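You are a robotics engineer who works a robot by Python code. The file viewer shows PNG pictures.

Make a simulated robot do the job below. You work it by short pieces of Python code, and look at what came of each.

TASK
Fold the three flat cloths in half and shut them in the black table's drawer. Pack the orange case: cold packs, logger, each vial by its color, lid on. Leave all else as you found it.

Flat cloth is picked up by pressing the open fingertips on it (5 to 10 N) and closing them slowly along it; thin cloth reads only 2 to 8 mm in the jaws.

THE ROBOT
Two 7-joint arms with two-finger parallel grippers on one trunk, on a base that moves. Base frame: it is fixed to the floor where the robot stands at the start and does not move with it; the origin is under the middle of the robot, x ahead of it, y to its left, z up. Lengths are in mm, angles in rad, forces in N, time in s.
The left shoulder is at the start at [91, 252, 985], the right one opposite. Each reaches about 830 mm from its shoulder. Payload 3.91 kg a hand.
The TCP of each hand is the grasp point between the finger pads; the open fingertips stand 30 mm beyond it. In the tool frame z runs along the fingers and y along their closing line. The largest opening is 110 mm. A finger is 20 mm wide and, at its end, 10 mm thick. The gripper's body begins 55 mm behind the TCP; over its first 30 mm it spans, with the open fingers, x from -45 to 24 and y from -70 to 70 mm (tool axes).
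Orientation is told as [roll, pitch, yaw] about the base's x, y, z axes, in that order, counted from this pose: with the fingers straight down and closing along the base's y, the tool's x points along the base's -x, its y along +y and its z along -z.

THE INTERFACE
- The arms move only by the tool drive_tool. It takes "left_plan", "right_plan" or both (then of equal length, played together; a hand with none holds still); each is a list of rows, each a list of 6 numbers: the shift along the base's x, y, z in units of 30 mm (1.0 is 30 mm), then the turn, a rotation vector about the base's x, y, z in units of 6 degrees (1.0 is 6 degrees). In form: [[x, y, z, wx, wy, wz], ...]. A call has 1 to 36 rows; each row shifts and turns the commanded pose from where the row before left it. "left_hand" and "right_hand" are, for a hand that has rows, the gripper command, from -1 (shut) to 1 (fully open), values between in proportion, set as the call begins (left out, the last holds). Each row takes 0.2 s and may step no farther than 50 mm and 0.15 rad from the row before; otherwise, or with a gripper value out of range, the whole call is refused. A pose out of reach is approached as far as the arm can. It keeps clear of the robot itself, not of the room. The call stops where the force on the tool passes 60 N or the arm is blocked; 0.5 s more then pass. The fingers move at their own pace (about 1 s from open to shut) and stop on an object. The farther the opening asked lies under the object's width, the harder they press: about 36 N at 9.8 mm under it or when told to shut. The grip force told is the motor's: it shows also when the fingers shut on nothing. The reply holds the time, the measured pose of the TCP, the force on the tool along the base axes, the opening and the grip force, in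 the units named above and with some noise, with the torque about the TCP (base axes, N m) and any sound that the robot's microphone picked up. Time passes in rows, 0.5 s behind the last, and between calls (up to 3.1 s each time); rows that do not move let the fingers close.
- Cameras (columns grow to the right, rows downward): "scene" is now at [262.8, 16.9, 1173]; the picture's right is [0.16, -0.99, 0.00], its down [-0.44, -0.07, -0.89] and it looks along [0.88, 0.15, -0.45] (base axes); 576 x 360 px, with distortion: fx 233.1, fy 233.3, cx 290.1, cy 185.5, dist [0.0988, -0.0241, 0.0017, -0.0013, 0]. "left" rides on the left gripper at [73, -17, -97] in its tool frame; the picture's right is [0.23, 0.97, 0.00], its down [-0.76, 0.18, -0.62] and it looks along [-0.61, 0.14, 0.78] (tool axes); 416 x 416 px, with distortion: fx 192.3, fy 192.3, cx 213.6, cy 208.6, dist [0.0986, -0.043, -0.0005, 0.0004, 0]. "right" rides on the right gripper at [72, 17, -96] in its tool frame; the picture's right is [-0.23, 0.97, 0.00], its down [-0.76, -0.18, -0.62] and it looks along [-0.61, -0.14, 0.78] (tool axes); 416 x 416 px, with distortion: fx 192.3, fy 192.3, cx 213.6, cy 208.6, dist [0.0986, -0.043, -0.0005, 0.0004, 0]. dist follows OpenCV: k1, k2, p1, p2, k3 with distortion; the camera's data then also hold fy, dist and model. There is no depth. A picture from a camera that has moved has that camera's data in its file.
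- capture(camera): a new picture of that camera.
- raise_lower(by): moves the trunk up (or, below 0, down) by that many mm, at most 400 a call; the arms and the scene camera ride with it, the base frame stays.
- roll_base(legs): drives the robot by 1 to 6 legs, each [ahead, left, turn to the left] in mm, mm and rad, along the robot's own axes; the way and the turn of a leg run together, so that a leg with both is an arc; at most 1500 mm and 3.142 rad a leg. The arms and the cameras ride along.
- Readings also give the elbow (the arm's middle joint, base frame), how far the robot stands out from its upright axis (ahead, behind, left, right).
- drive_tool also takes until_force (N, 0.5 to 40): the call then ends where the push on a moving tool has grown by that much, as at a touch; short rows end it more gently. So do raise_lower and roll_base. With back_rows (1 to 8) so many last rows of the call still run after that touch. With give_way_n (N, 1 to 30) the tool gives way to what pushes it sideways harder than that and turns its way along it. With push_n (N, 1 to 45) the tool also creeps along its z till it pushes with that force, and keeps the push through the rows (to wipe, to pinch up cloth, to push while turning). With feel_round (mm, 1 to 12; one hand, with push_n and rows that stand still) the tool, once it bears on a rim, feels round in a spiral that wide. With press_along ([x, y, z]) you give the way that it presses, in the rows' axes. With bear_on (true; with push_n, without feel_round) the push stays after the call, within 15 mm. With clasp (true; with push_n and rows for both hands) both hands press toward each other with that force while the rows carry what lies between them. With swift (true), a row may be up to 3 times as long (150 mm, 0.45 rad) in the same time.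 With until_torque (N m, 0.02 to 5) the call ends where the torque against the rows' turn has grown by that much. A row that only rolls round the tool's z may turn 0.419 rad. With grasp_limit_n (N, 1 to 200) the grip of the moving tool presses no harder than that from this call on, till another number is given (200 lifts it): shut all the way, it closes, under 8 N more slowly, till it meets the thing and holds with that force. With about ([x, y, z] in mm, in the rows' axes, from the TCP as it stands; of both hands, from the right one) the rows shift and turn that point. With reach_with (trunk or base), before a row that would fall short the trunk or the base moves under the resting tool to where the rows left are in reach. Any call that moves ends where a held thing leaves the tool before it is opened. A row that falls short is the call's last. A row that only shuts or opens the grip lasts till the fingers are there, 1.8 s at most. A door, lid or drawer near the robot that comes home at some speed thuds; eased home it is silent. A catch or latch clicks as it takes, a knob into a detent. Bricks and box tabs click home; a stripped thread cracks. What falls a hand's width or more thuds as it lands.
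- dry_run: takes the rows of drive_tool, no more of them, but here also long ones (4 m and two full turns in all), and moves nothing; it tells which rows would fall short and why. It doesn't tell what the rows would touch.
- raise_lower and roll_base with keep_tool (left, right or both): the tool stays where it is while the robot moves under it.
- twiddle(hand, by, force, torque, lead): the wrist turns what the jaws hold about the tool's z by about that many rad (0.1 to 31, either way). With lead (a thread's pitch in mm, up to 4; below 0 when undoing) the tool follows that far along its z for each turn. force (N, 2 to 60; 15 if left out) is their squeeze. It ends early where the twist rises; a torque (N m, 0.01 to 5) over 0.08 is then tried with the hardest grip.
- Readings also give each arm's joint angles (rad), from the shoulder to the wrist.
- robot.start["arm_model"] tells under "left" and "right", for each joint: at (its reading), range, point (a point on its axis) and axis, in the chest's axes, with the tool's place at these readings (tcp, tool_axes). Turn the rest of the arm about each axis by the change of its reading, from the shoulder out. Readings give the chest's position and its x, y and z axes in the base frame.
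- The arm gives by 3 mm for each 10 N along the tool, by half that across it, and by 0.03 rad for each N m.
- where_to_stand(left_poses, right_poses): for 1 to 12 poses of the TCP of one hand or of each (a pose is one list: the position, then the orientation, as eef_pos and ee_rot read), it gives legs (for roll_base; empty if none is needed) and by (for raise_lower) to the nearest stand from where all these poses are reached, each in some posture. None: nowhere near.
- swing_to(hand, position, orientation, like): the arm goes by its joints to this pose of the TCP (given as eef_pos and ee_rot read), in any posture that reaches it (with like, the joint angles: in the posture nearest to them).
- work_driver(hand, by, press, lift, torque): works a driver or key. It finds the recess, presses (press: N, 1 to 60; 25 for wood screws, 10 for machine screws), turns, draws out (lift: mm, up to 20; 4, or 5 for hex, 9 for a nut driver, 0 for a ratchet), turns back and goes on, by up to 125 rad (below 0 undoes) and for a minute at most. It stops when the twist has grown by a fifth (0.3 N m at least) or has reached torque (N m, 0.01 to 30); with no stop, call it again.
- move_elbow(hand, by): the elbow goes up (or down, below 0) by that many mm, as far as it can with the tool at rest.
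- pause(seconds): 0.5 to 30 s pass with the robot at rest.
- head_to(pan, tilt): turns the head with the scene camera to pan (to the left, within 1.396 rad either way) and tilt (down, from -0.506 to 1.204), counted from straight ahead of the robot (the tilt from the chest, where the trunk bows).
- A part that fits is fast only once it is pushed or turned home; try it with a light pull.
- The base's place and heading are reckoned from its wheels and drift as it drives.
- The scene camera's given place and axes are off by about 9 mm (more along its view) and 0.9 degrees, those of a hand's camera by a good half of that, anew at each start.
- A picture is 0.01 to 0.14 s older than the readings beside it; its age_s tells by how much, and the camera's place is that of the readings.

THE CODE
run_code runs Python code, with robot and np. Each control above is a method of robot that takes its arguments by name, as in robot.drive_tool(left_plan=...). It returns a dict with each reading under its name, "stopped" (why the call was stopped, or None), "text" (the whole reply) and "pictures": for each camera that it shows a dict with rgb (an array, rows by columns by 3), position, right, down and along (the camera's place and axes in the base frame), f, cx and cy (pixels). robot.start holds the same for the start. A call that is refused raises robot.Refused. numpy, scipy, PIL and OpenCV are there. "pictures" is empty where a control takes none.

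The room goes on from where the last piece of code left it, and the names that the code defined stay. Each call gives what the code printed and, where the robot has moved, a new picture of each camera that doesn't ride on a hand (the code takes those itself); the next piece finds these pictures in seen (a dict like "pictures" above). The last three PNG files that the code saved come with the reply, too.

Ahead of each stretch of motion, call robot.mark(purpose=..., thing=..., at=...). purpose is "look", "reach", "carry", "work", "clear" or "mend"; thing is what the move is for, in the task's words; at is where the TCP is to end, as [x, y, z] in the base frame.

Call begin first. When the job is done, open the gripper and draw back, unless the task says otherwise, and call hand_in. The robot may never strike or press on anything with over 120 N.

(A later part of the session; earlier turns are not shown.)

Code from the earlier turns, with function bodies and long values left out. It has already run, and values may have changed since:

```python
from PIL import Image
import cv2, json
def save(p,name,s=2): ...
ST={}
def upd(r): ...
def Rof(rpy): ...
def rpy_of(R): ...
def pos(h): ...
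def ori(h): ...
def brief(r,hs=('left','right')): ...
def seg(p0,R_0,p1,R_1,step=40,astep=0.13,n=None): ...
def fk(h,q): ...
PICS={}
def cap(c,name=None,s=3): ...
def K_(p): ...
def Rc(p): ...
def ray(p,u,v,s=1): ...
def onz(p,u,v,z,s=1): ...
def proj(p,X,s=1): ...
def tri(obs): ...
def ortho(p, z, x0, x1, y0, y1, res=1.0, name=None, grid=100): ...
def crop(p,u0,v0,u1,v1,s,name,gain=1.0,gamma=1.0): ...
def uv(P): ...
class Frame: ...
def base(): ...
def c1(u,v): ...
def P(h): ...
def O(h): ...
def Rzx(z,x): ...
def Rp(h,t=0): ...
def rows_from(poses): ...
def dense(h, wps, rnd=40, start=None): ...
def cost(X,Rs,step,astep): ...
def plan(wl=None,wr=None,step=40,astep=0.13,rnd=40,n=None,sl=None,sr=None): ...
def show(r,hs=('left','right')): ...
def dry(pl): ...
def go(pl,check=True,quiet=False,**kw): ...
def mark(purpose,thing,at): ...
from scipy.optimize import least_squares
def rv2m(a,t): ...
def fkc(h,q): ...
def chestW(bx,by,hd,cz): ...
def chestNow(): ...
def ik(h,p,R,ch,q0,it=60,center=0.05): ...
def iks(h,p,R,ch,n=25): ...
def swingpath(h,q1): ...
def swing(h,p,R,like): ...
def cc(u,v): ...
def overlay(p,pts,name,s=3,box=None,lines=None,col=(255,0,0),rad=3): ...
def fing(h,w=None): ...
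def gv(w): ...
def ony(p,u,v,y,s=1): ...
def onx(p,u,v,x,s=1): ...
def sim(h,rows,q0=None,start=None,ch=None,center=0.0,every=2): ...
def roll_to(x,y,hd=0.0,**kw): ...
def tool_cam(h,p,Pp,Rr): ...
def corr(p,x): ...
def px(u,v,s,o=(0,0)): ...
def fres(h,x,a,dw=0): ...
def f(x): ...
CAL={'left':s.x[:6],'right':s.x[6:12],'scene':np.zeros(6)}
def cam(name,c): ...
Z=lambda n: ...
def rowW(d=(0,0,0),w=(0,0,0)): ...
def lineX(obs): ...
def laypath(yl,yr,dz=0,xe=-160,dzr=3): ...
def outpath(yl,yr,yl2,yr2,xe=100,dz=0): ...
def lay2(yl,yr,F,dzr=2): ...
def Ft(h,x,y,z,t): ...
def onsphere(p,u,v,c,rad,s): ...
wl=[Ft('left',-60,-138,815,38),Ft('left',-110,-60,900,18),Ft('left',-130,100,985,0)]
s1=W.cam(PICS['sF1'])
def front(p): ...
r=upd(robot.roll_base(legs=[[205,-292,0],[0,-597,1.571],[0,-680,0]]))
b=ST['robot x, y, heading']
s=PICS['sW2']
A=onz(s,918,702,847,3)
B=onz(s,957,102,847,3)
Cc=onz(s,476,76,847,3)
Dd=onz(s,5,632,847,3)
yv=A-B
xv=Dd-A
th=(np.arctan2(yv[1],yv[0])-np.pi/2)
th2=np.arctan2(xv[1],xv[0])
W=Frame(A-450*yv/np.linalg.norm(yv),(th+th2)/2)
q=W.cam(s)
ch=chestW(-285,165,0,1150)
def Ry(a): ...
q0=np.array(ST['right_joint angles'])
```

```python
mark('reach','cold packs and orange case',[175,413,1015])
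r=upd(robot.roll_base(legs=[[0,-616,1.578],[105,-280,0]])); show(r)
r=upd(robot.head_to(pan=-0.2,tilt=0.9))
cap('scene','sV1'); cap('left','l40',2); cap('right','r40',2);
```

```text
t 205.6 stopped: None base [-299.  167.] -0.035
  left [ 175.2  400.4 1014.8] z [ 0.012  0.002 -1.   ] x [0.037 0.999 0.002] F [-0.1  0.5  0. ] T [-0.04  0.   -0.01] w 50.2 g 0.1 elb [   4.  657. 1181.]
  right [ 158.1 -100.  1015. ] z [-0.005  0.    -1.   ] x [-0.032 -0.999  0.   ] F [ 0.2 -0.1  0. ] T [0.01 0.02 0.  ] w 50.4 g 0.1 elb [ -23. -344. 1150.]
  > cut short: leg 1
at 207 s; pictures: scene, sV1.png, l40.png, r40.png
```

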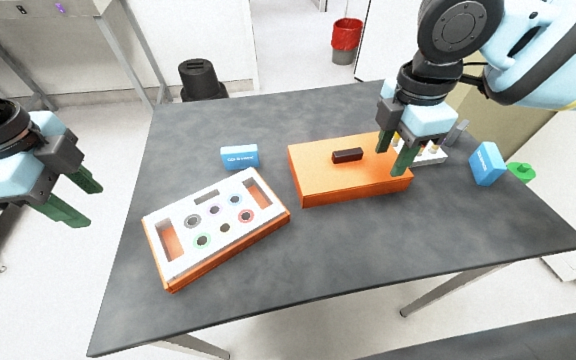

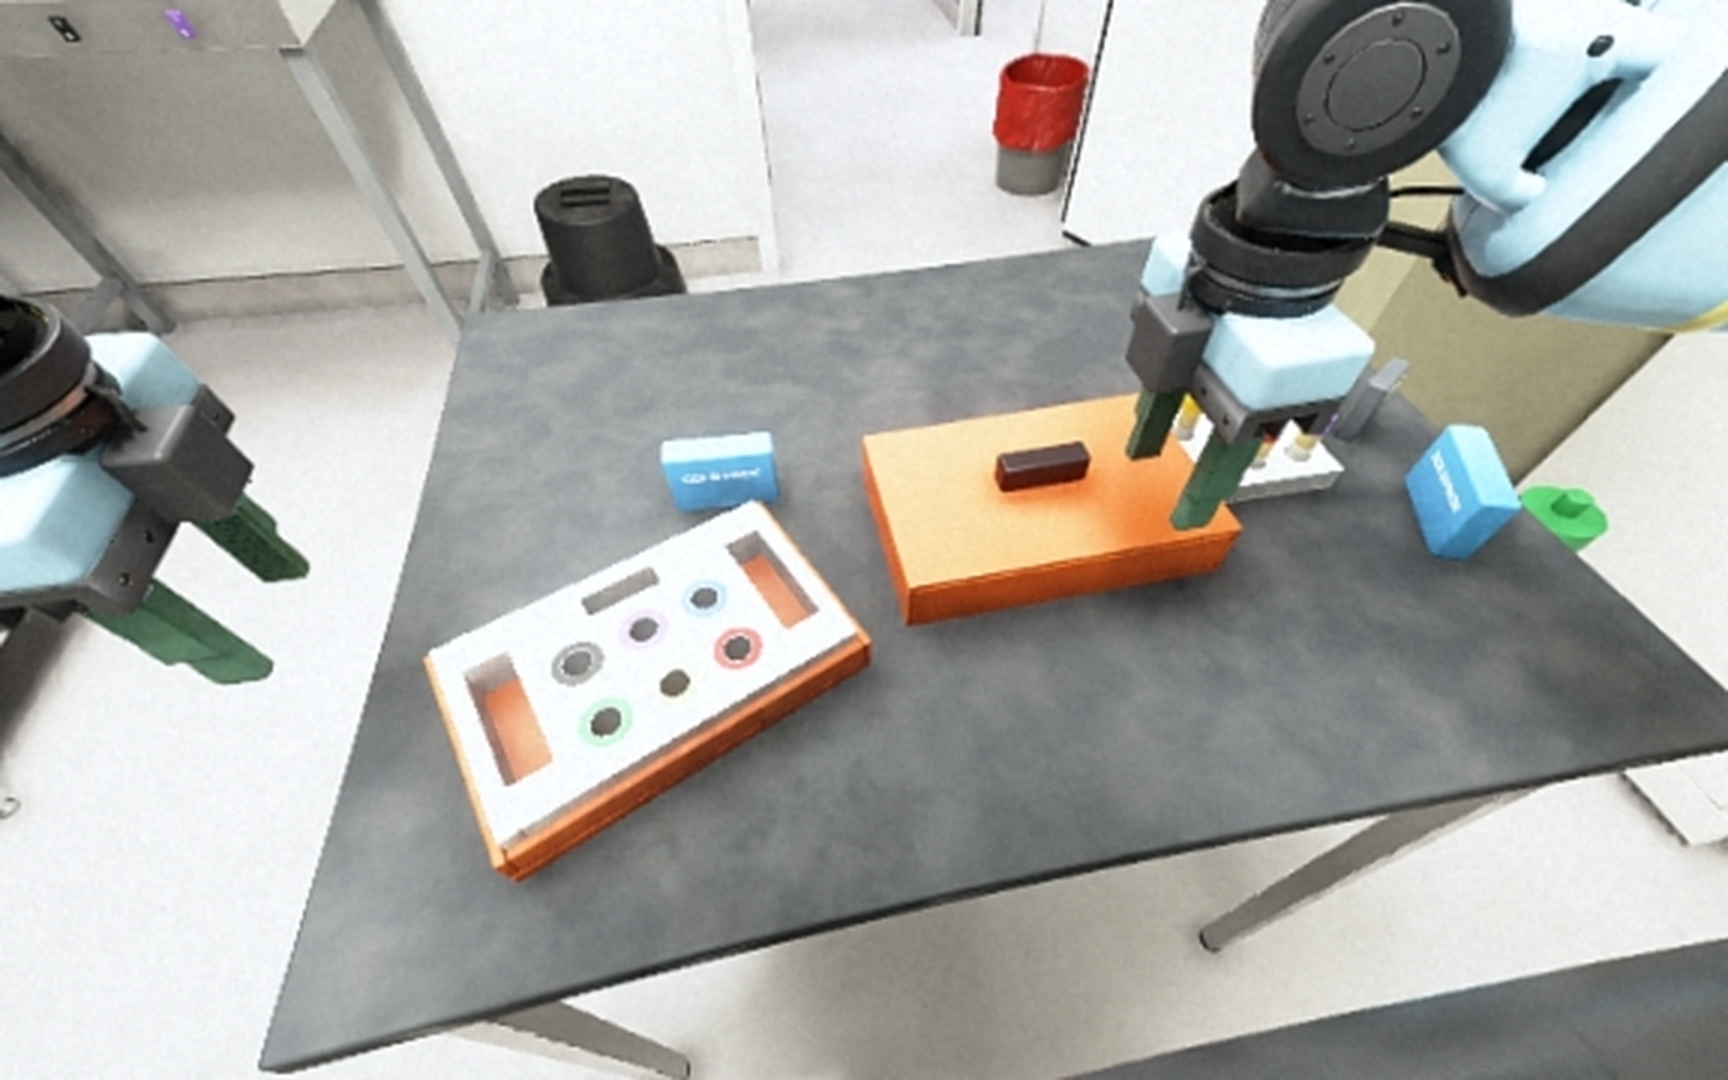

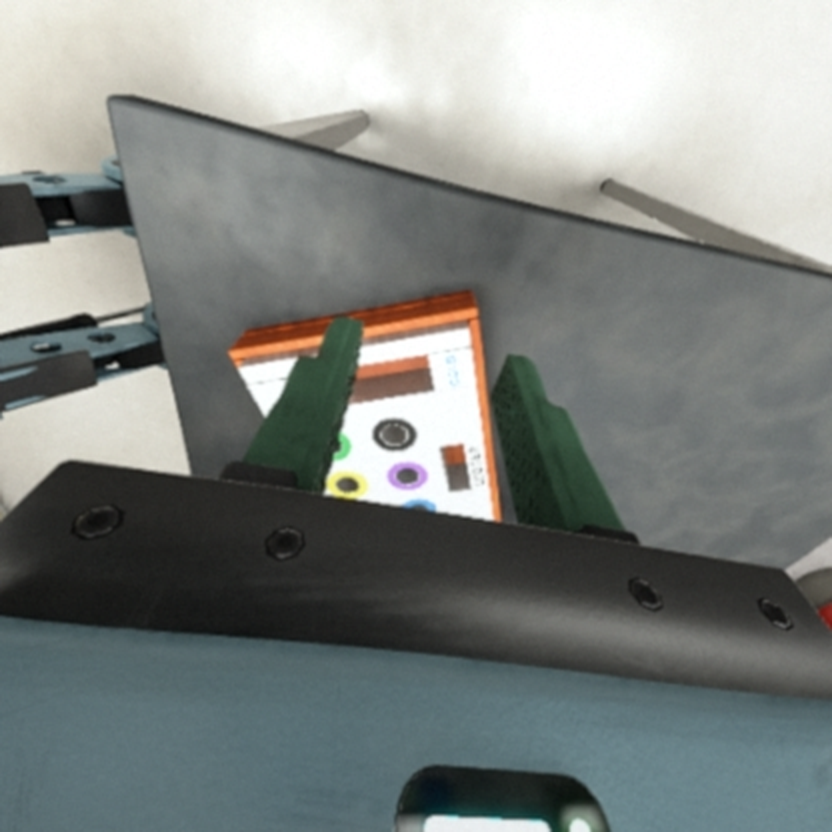

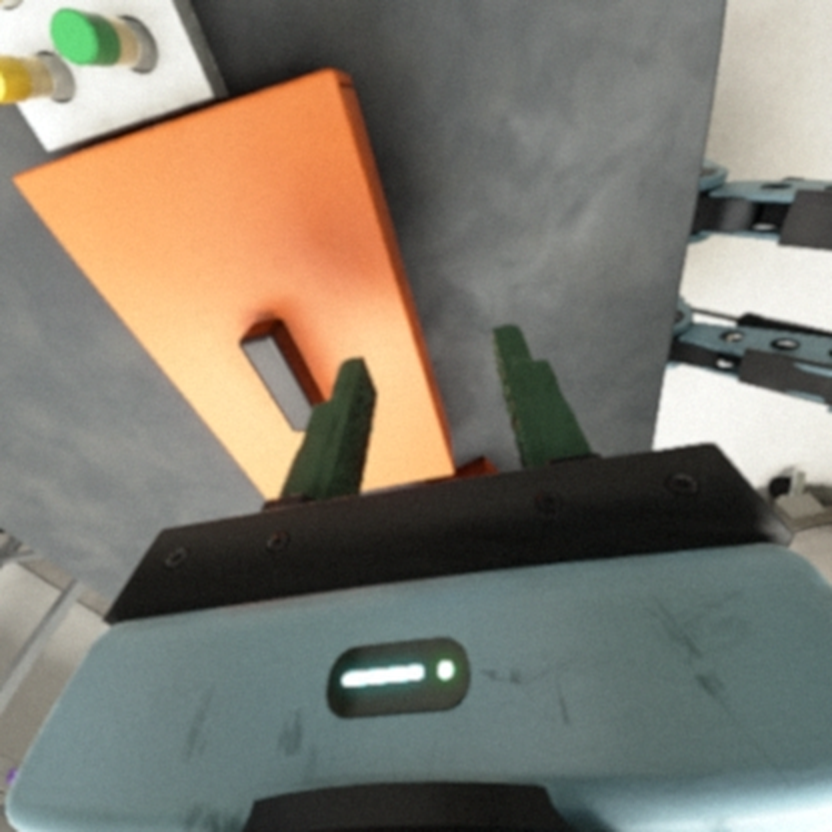

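```python
def hb(n,c): return corr(PICS[n],CAL[c])
PTS=[('sF6',617,661,onz(hb('l4','left'),338,107,849,2),849),('sF6',975,603,onz(hb('r4','right'),520,212,852,2),852),('sF6',901,390,onz(hb('r4','right'),119,302,852,2),852),
 ('sF11',708,551,onz(hb('l10','left'),285,142,849,2),849),('sF11',1027,580,onz(hb('r10','right'),562,176,852,2),852),('sF11',655,552,onz(hb('l10','left'),271,29,849,2),849),('sF14',732,341,onz(hb('l10','left'),779,191,849,2),849),
 ('sF17',812,609,onz(hb('l29','left'),385,130,736,2),736),('sF17',1110,771,onz(hb('r29','right'),688,146,738,2),738),('sF17',1101,623,onz(hb('r29','right'),462,206,738,2),738),
 ('sV1',259,1068,onz(hb('l40','left'),107,99,847,2),847)]
PAIR=[('sV1',577,663,'l40','left',395,434),('sV1',643,629,'l40','left',407,475),('sV1',675,683,'l40','left',347,485),('sV1',1243,526,'r40','right',334,69),('sV1',907,588,'r40','right',455,474)]
def f(x):
    r=[]
    for n,u,v,X,z in PTS: X=X.copy(); X[2]=z-(1.5 if z in(852,738) else -1.5); r+=list((proj(corr(PICS[n],x),X,3)[0]-[u,v])/3)
    for n,u,v,m,c,a,b in PAIR:
        X,e=tri([(corr(PICS[n],x),u,v,3),(hb(m,c),a,b,2)]); r+=list((proj(corr(PICS[n],x),X,3)[0]-[u,v])/3*2)
    return np.r_[r,x/np.array([4,4,9,.6,.6,.6])]
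s=least_squares(f,np.zeros(6)); print(s.x.round(2)); print(s.fun.round(1))
CAL['scene']=s.x
q=hb('sV1','scene')
A=onz(q,259,1068,848.5,3); B=onz(q,1720,742,848.5,3); Cc=onz(q,466,314,848.5,3)
yv=A-B; xv=Cc-A; th=(np.arctan2(yv[1],yv[0])-np.pi/2); th2=np.arctan2(xv[1],xv[0]); print(th,th2,np.linalg.norm(xv))
W=Frame(A-450*yv/np.linalg.norm(yv),(th+th2)/2); print(base(),P('left'),P('right'))
sV1=cam('sV1','scene'); l40=cam('l40','left'); r40=cam('r40','right')
for n,u,v,m,c,a,b in PAIR: print(tri([(sV1,u,v,3),(cam(m,c),a,b,2)]))
overlay(sV1,None,'c1',3,None,fing('left')+fing('right'))
```

```text
[-3.18  1.06 -5.66 -0.11  0.54 -0.01]
[-1.7  0.3  1.8 -0.9  1.  -0.5 -1.6  0.4  0.9 -0.6 -0.9  0.7 -1.   0.6 -1.1  0.1  0.3 -0.2 -1.   1.2  0.9 -0.7  0.1 -0.2 -0.   0.2  0.1 -0.4  0.7
  0.4  0.3  0.5 -0.8  0.3 -0.6 -0.2  0.9 -0. ]
0.22801356556290053 0.2319154986285118 681.1342060126387
(array([-295.156,  171.409]), np.float64(-0.007964532095706023)) [ 172.793  417.214 1015.1  ] [ 169.543  -83.63  1014.8  ]
(array([174.664, 299.73 , 892.657]), [0.2, 0.2])
(array([191.905, 258.348, 892.736]), [0.2, 0.2])
(array([145.641, 237.99 , 893.444]), [0.4, 0.4])
(array([ 186.87 , -180.156,  900.068]), [0.8, 0.8])
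(array([183.903,  74.655, 897.579]), [0.6, 0.6])
at 207 s; pictures: c1.png
```

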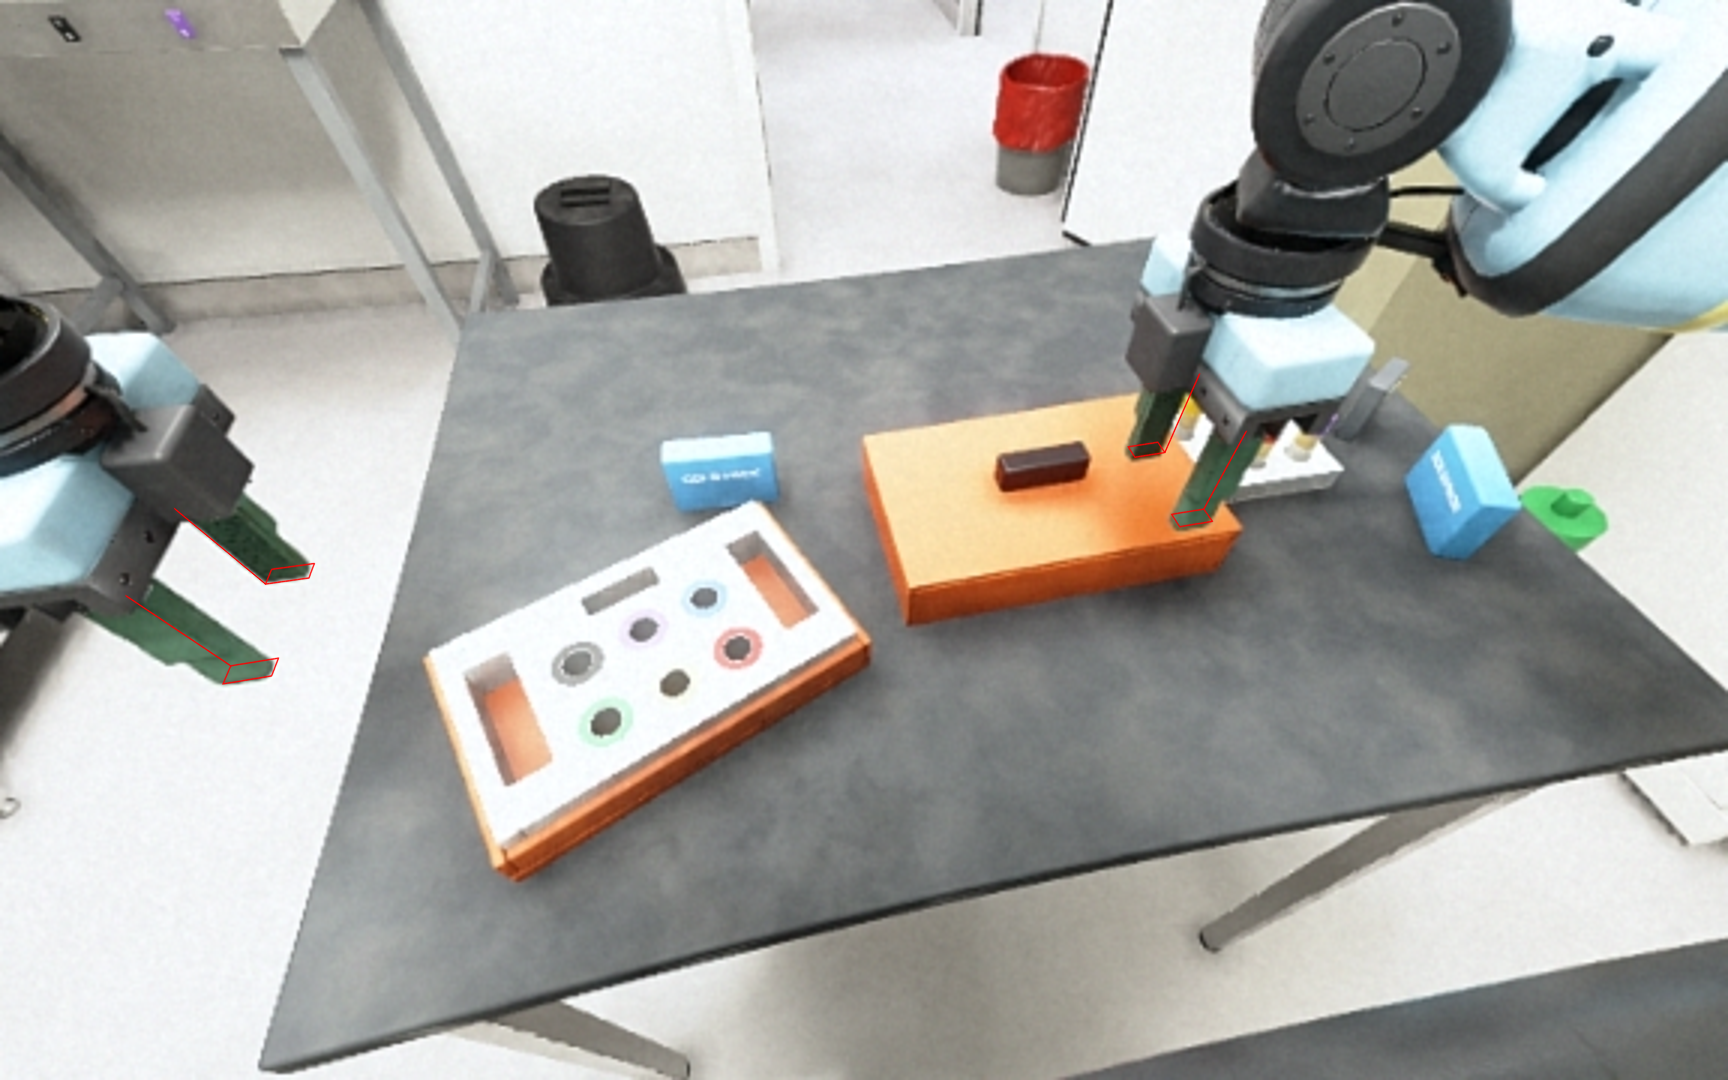

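```python
a=ortho(sV1,893,30,400,100,420,0.4,None,50); b=ortho(l40,893,30,400,100,420,0.4,None,50)
Image.fromarray(np.hstack([a,b])).save('o1.png')
crop(PICS['sV1'],210,135,270,180,16,'c1'); crop(PICS['sV1'],435,112,515,192,12,'c2')
```

```text
at 207 s; pictures: o1.png, c1.png, c2.png
```

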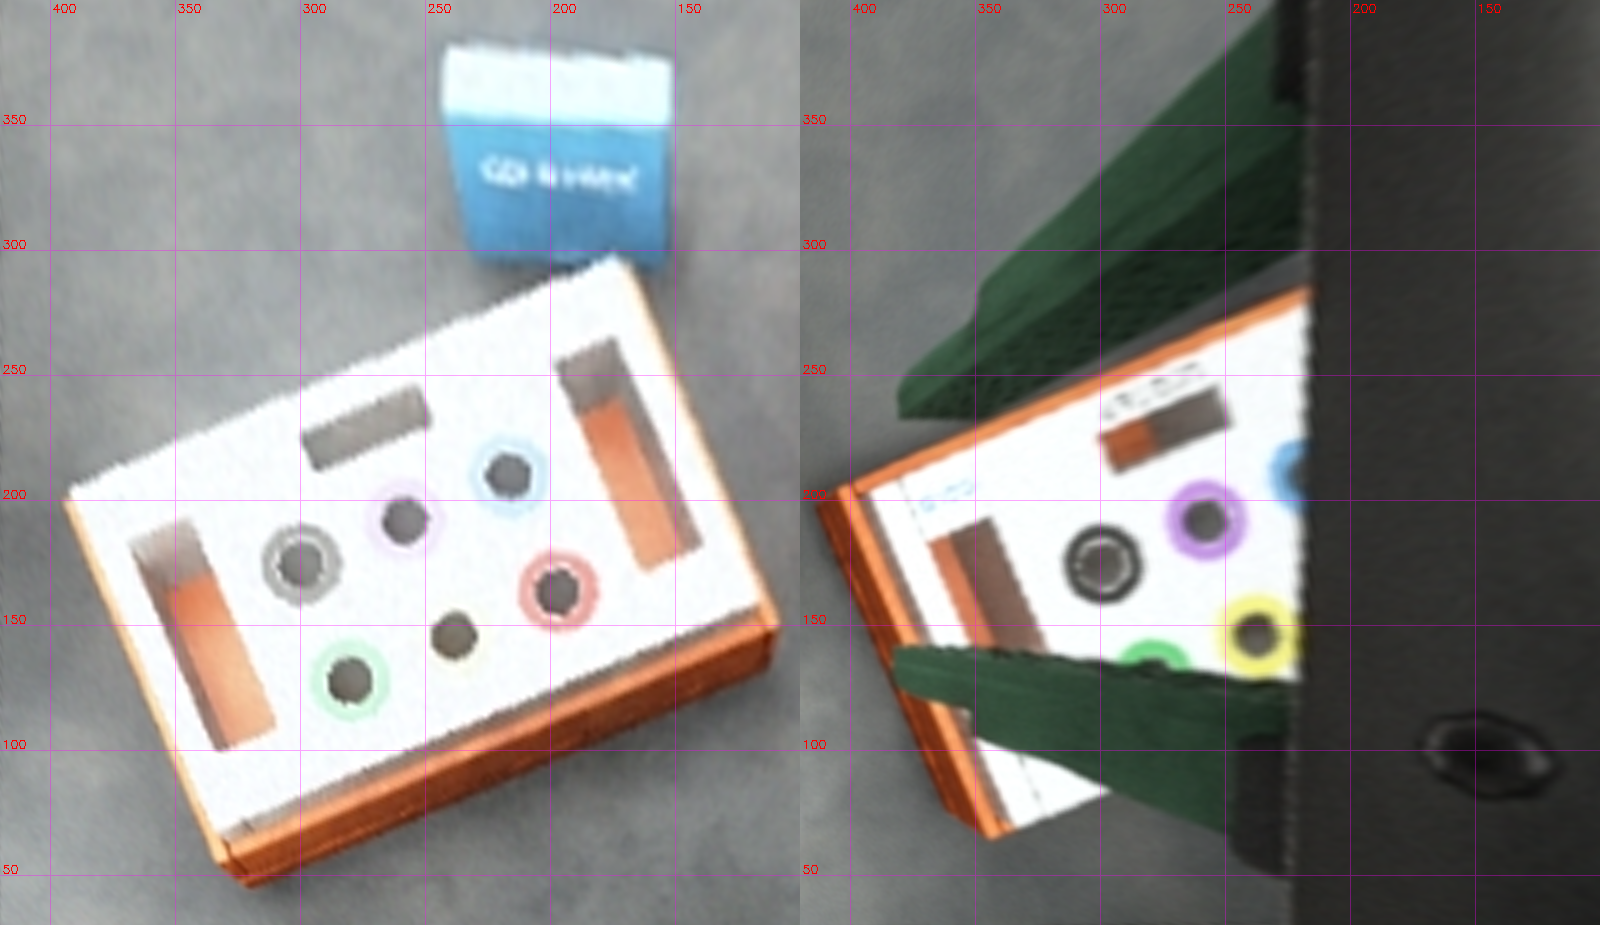

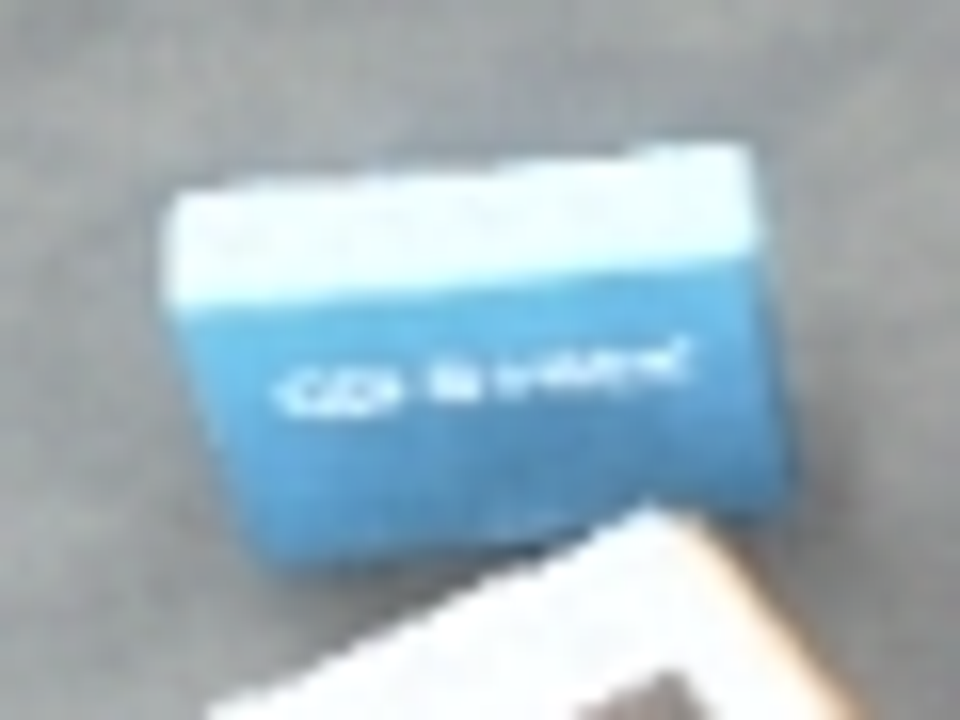

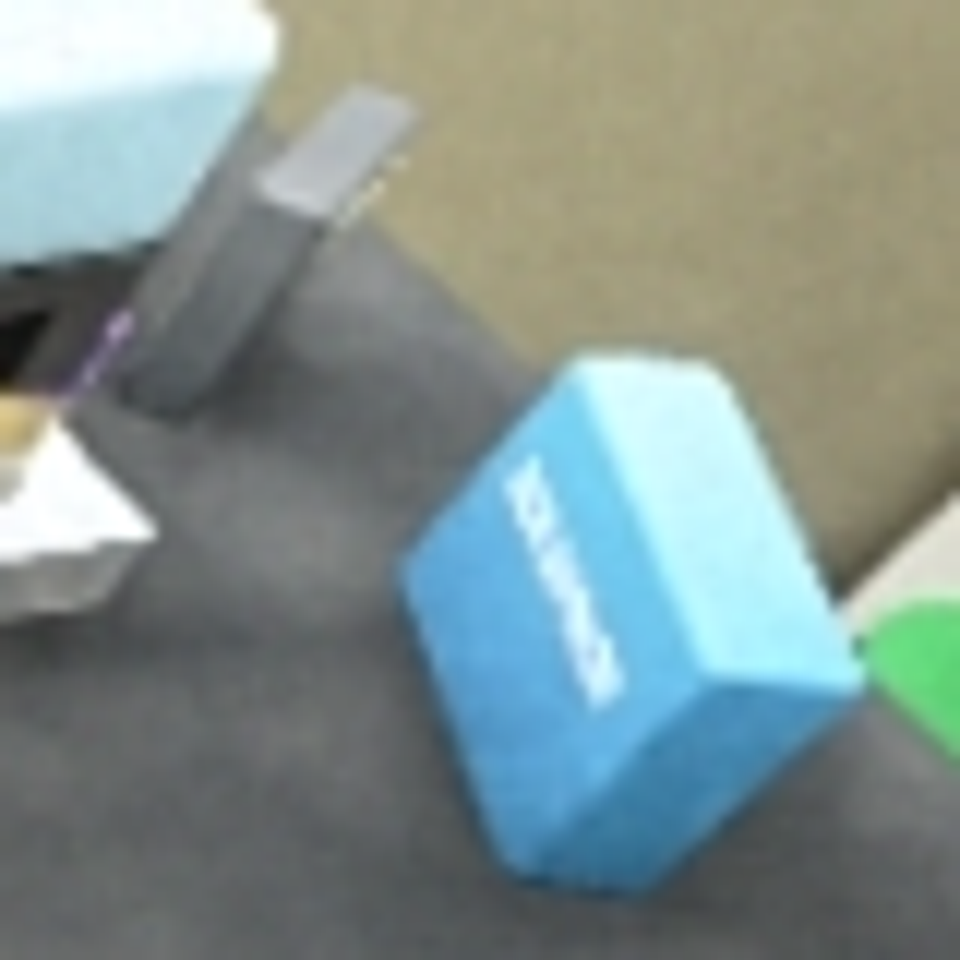

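```python
def boxpt(b,s,z0=848.5):
    x,y,a,L,T,H=b; c,sn=np.cos(np.radians(a)),np.sin(np.radians(a))
    return np.array([x+s[0]*L/2*c-s[1]*T/2*sn,y+s[0]*L/2*sn+s[1]*T/2*c,z0+s[2]*H])
def boxlines(b,z0=848.5):
    C=[(1,1),(1,-1),(-1,-1),(-1,1),(1,1)]
    return [[boxpt(b,(i,j,k),z0) for i,j in C] for k in(0,1)]+[[boxpt(b,(i,j,0),z0),boxpt(b,(i,j,1),z0)] for i,j in C[:4]]
def fitbox(b0,obs,z0=848.5,prior=None):
    def f(b):
        r=np.concatenate([proj(p,boxpt(b,s,z0))[0]-o for p,s,o in obs])
        if prior is not None: r=np.r_[r,(b[3:]-np.array(prior[0]))/prior[1]]
        return r
    s=least_squares(f,b0); print(s.x.round(1),np.abs(s.fun).max().round(2)); return s.x
o1=lambda u,v:px(u,v,16,(210,135)); o2=lambda u,v:px(u,v,12,(435,112))
pk1=fitbox([350,195,90,85,22,60],[(sV1,(1,1,0),o1(266,578)),(sV1,(1,1,1),o1(163,312)),(sV1,(-1,1,1),o1(770,255)),(sV1,(1,-1,1),o1(175,193)),(sV1,(-1,-1,1),o1(750,143)),(sV1,(-1,1,0),o1(800,499))])
pk2=fitbox([195,-370,-30,85,22,60],[(sV1,(1,1,0),o2(395,575)),(sV1,(1,1,1),o2(578,352)),(sV1,(1,-1,1),o2(718,357)),(sV1,(-1,1,1),o2(703,680)),(sV1,(-1,-1,1),o2(870,690)),(sV1,(-1,1,0),o2(510,880)),(sV1,(-1,-1,0),o2(645,895))])
lg=fitbox([315,-378,-55,46,13,65],[(sV1,(-1,1,1),o2(255,192)),(sV1,(-1,-1,1),o2(325,220)),(sV1,(1,1,1),o2(355,83)),(sV1,(1,-1,1),o2(420,103)),(sV1,(-1,1,0),o2(115,395)),(sV1,(-1,-1,0),o2(180,420))])
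```

```text
[351.  195.3  87.4  88.4  26.1  57. ] 0.53
[ 202.6 -372.7  -24.1   88.4   23.6   59. ] 0.83
[ 318.9 -382.6  -55.    52.    13.4   55.7] 0.19
at 207 s; pictures: none, as the robot has not moved
```

```python
mark('reach','cold packs',[351,195,923])
pl=plan([([345,205,1000],Ry(87.4)),([351,195.3,962],None)],[([200,-362,1000],Ry(-24)),([202.6,-372.7,965],None)],step=38)
go(pl); print(ST['left_joint angles'],ST['right_joint angles'])
cap('left','l41',3); cap('right','r41',3)
overlay(cam('l41','left'),None,'c1',3,None,boxlines(pk1)); overlay(cam('r41','right'),None,'c2',3,None,boxlines(pk2)+boxlines(lg))
```

```text
t 209.2 stopped: None base [-295.  171.] -0.008
  left [350.6 195.4 962. ] z [ 0.004 -0.    -1.   ] x [0.045 0.999 0.   ] F [-0.6  0.2 -0.2] T [-0.03 -0.07  0.  ] w 50.2 g 0.1 elb [ 108.  386. 1150.]
  right [ 201.8 -373.   965.5] z [-0.001 -0.002 -1.   ] x [ 0.914 -0.405  0.   ] F [ 0.4 -0.1  0.5] T [ 0.02  0.05 -0.01] w 50.4 g 0.0 elb [-105. -393. 1130.]
  > left joints allow a turn about the tool's z of: [2.094, -3.84]
  > right joints allow a turn about the tool's z of: [5.411, -0.349]
[2.073, -0.009, -1.611, 0.75, 1.623, -1.569, -0.852] [1.922, 1.274, -1.37, 1.449, 1.525, -1.66, -2.562]
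at 209 s; pictures: scene, r41.png, c1.png, c2.png
```

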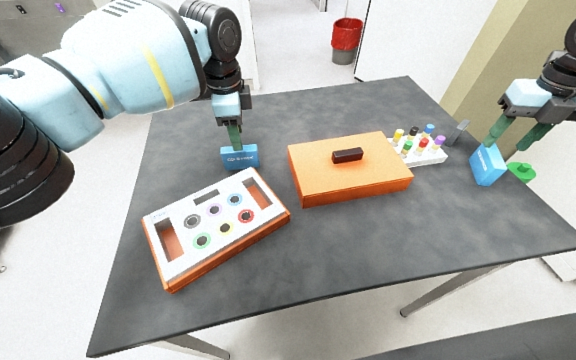

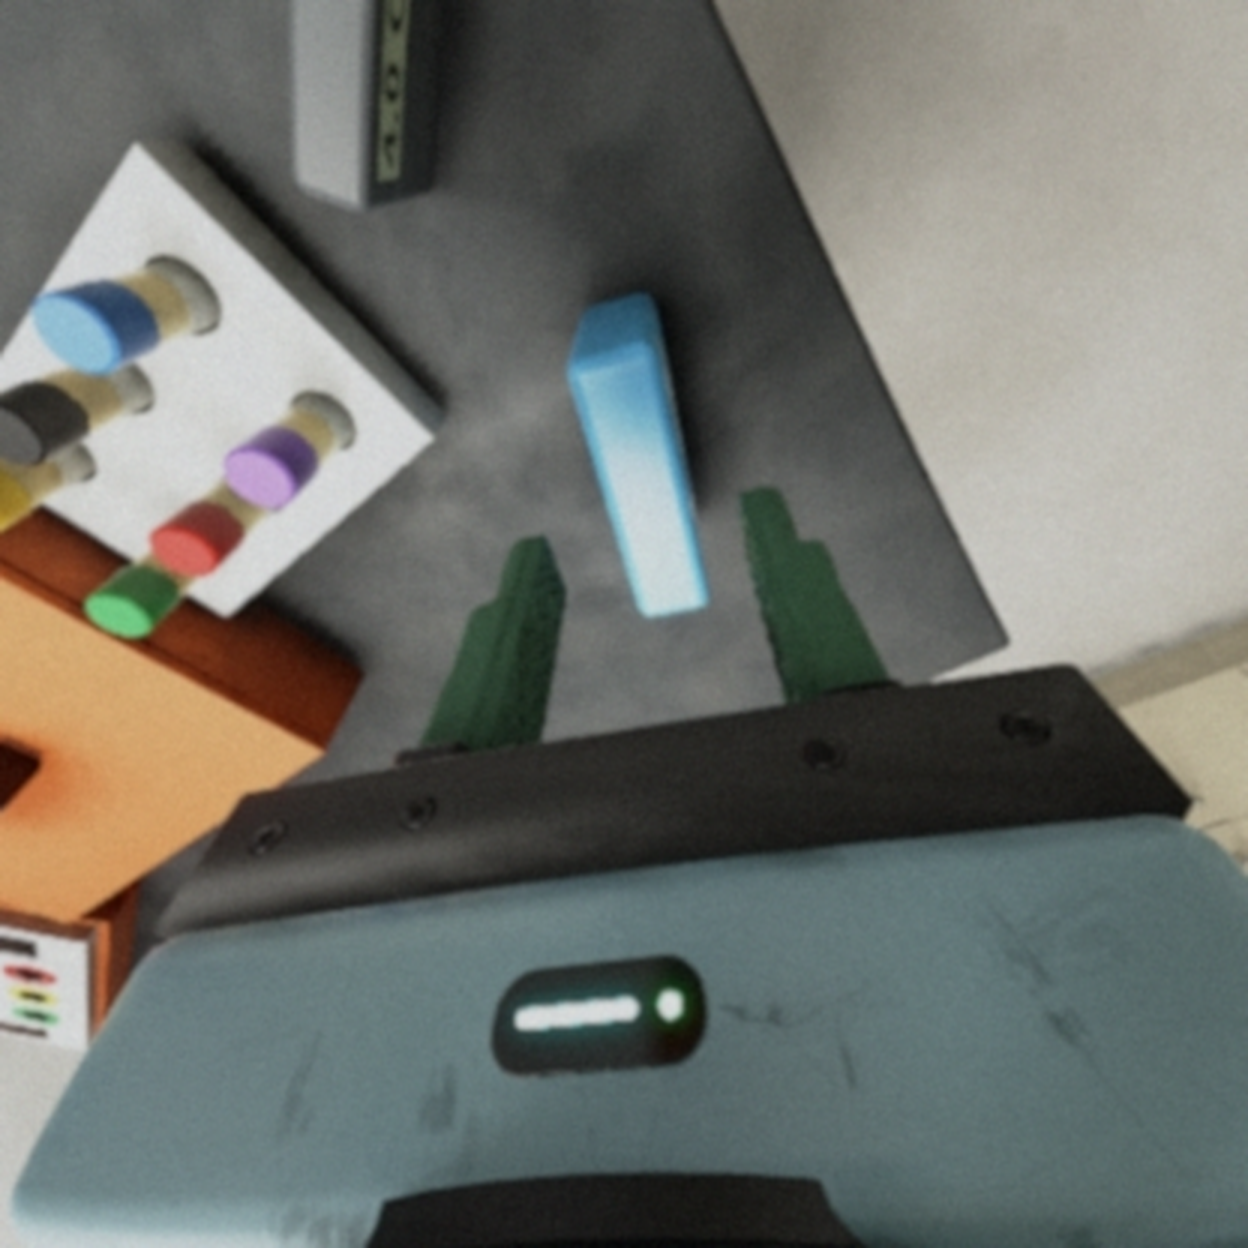

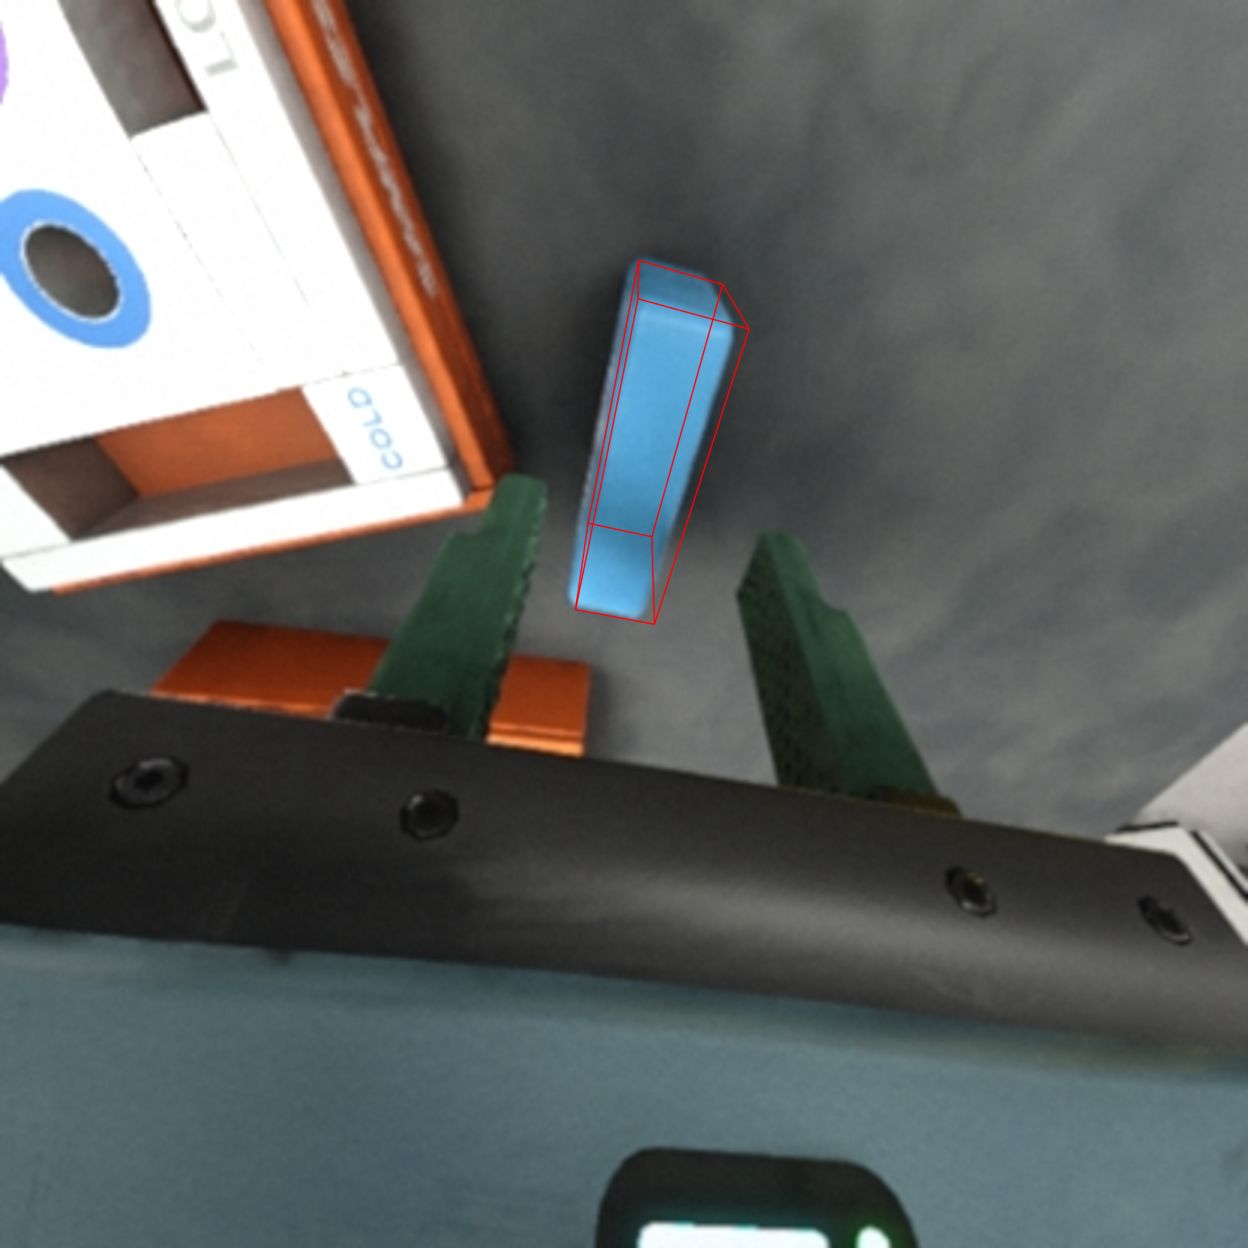

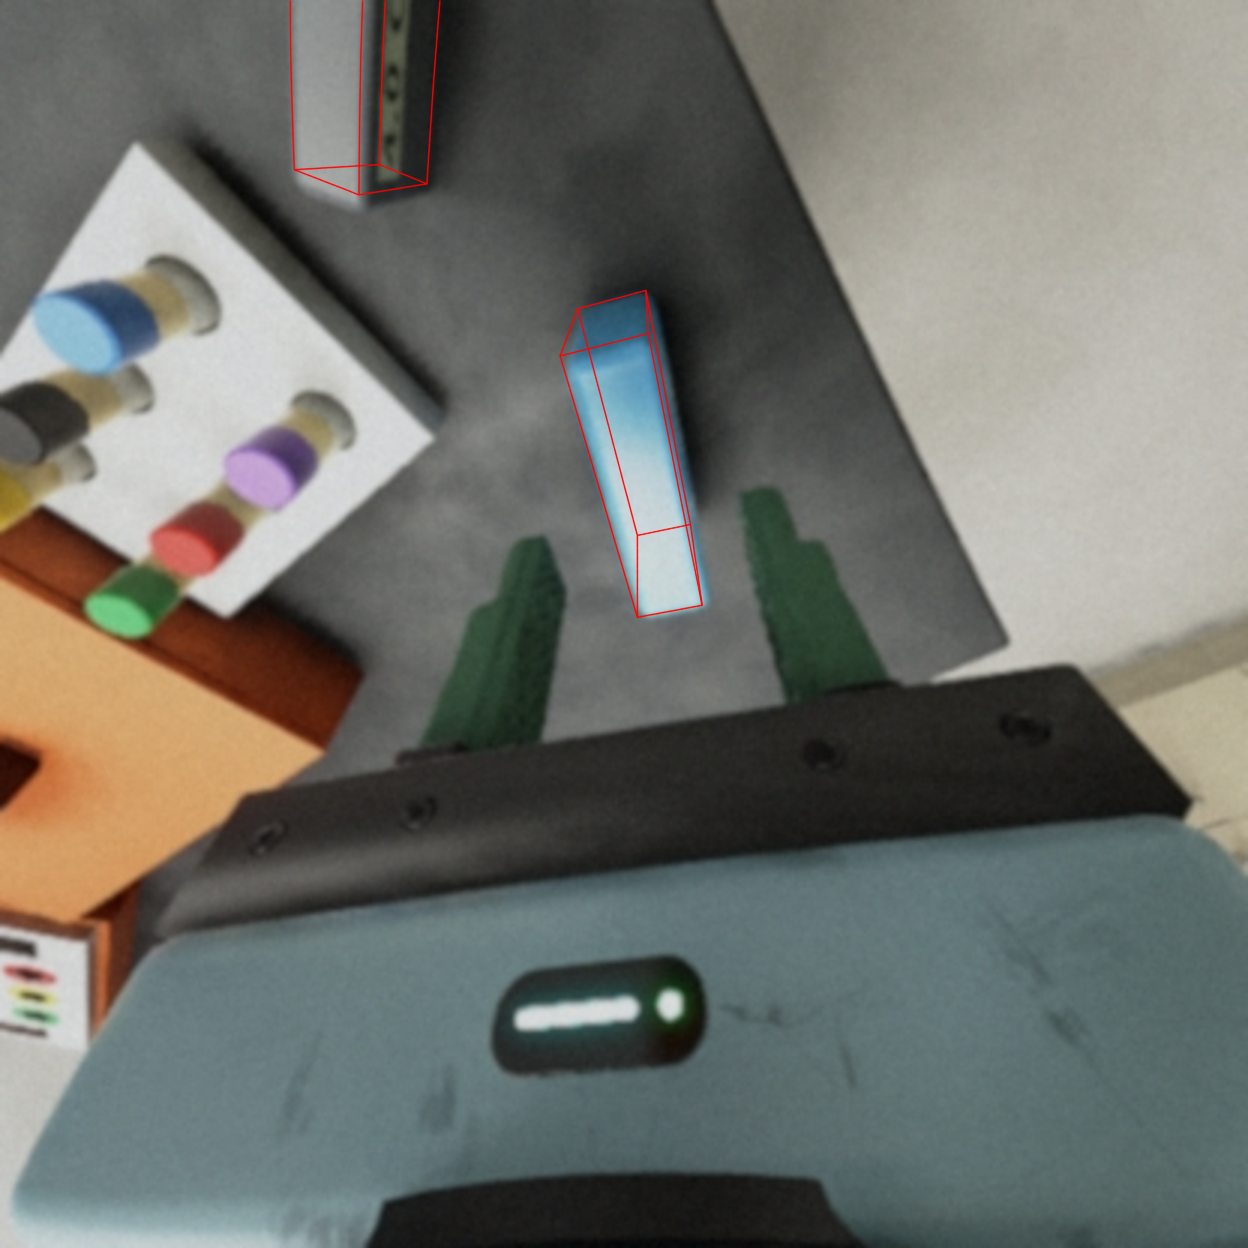

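```python
l41=cam('l41','left'); r41=cam('r41','right'); p3=lambda u,v:px(u,v,3)
pk1h=fitbox(pk1,[(l41,(1,1,1),p3(628,302)),(l41,(1,-1,1),p3(736,327)),(l41,(-1,1,1),p3(568,606)),(l41,(-1,-1,1),p3(645,618)),(l41,(1,1,0),p3(634,257)),(l41,(1,-1,0),p3(718,283))],z0=847,prior=([85,22,58],[3,2,1.5]))
pk2h=fitbox(pk2,[(r41,(1,1,1),p3(567,362)),(r41,(1,-1,1),p3(658,340)),(r41,(-1,1,1),p3(641,618)),(r41,(-1,-1,1),p3(709,605)),(r41,(1,1,0),p3(582,309)),(r41,(1,-1,0),p3(652,292))],z0=850,prior=([85,22,58],[3,2,1.5]))
```

```text
[348.6 195.7  87.   86.7  25.1  58.5] 1.63
[ 201.5 -374.4  -24.1   86.4   23.9   59.2] 1.01
at 209 s; pictures: none, as the robot has not moved
```

```python
go(plan([([348.6,195.7,921.5],Ry(87))],[([201.5,-374.4,925],Ry(-24.1))],step=16),left_hand=gv(42),right_hand=gv(42))
go({'left_plan':Z(1),'right_plan':Z(1)},check=False,left_hand=-1,right_hand=-1,grasp_limit_n=22)
cap('left','l42',3); cap('right','r42',3);
```

```text
t 210.2 stopped: None base [-295.  171.] -0.008
  left [349.1 195.5 920.7] z [-0.005  0.003 -1.   ] x [0.053 0.999 0.003] F [-0.3  0.2 -0.2] T [ 0.   -0.04 -0.01] w 42.2 g 0.0 elb [ 108.  385. 1132.]
  right [ 201.6 -374.4  924.6] z [-0.003 -0.001 -1.   ] x [ 0.911 -0.413 -0.002] F [0.2 0.1 0.1] T [-0.    0.04  0.  ] w 42.4 g 0.1 elb [-106. -393. 1123.]
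  > left joints allow a turn about the tool's z of: [2.094, -3.84]
  > right joints allow a turn about the tool's z of: [5.411, -0.349]
t 211.2 stopped: None base [-295.  171.] -0.008
  left [348.8 195.7 920.8] z [-0.005  0.002 -1.   ] x [0.053 0.999 0.002] F [-0.4  0.4 -0.1] T [-0.02 -0.06 -0.01] w 24.6 g 20.8 elb [ 108.  385. 1132.]
  right [ 201.6 -374.1  924.7] z [-0.002  0.001 -1.   ] x [ 0.912 -0.411 -0.002] F [ 0.5 -0.   0.2] T [ 0.    0.   -0.01] w 24.4 g 20.4 elb [-106. -393. 1123.]
  > left joints allow a turn about the tool's z of: [2.094, -3.84]
  > right joints allow a turn about the tool's z of: [5.411, -0.349]
at 211 s; pictures: scene, l42.png, r42.png
```

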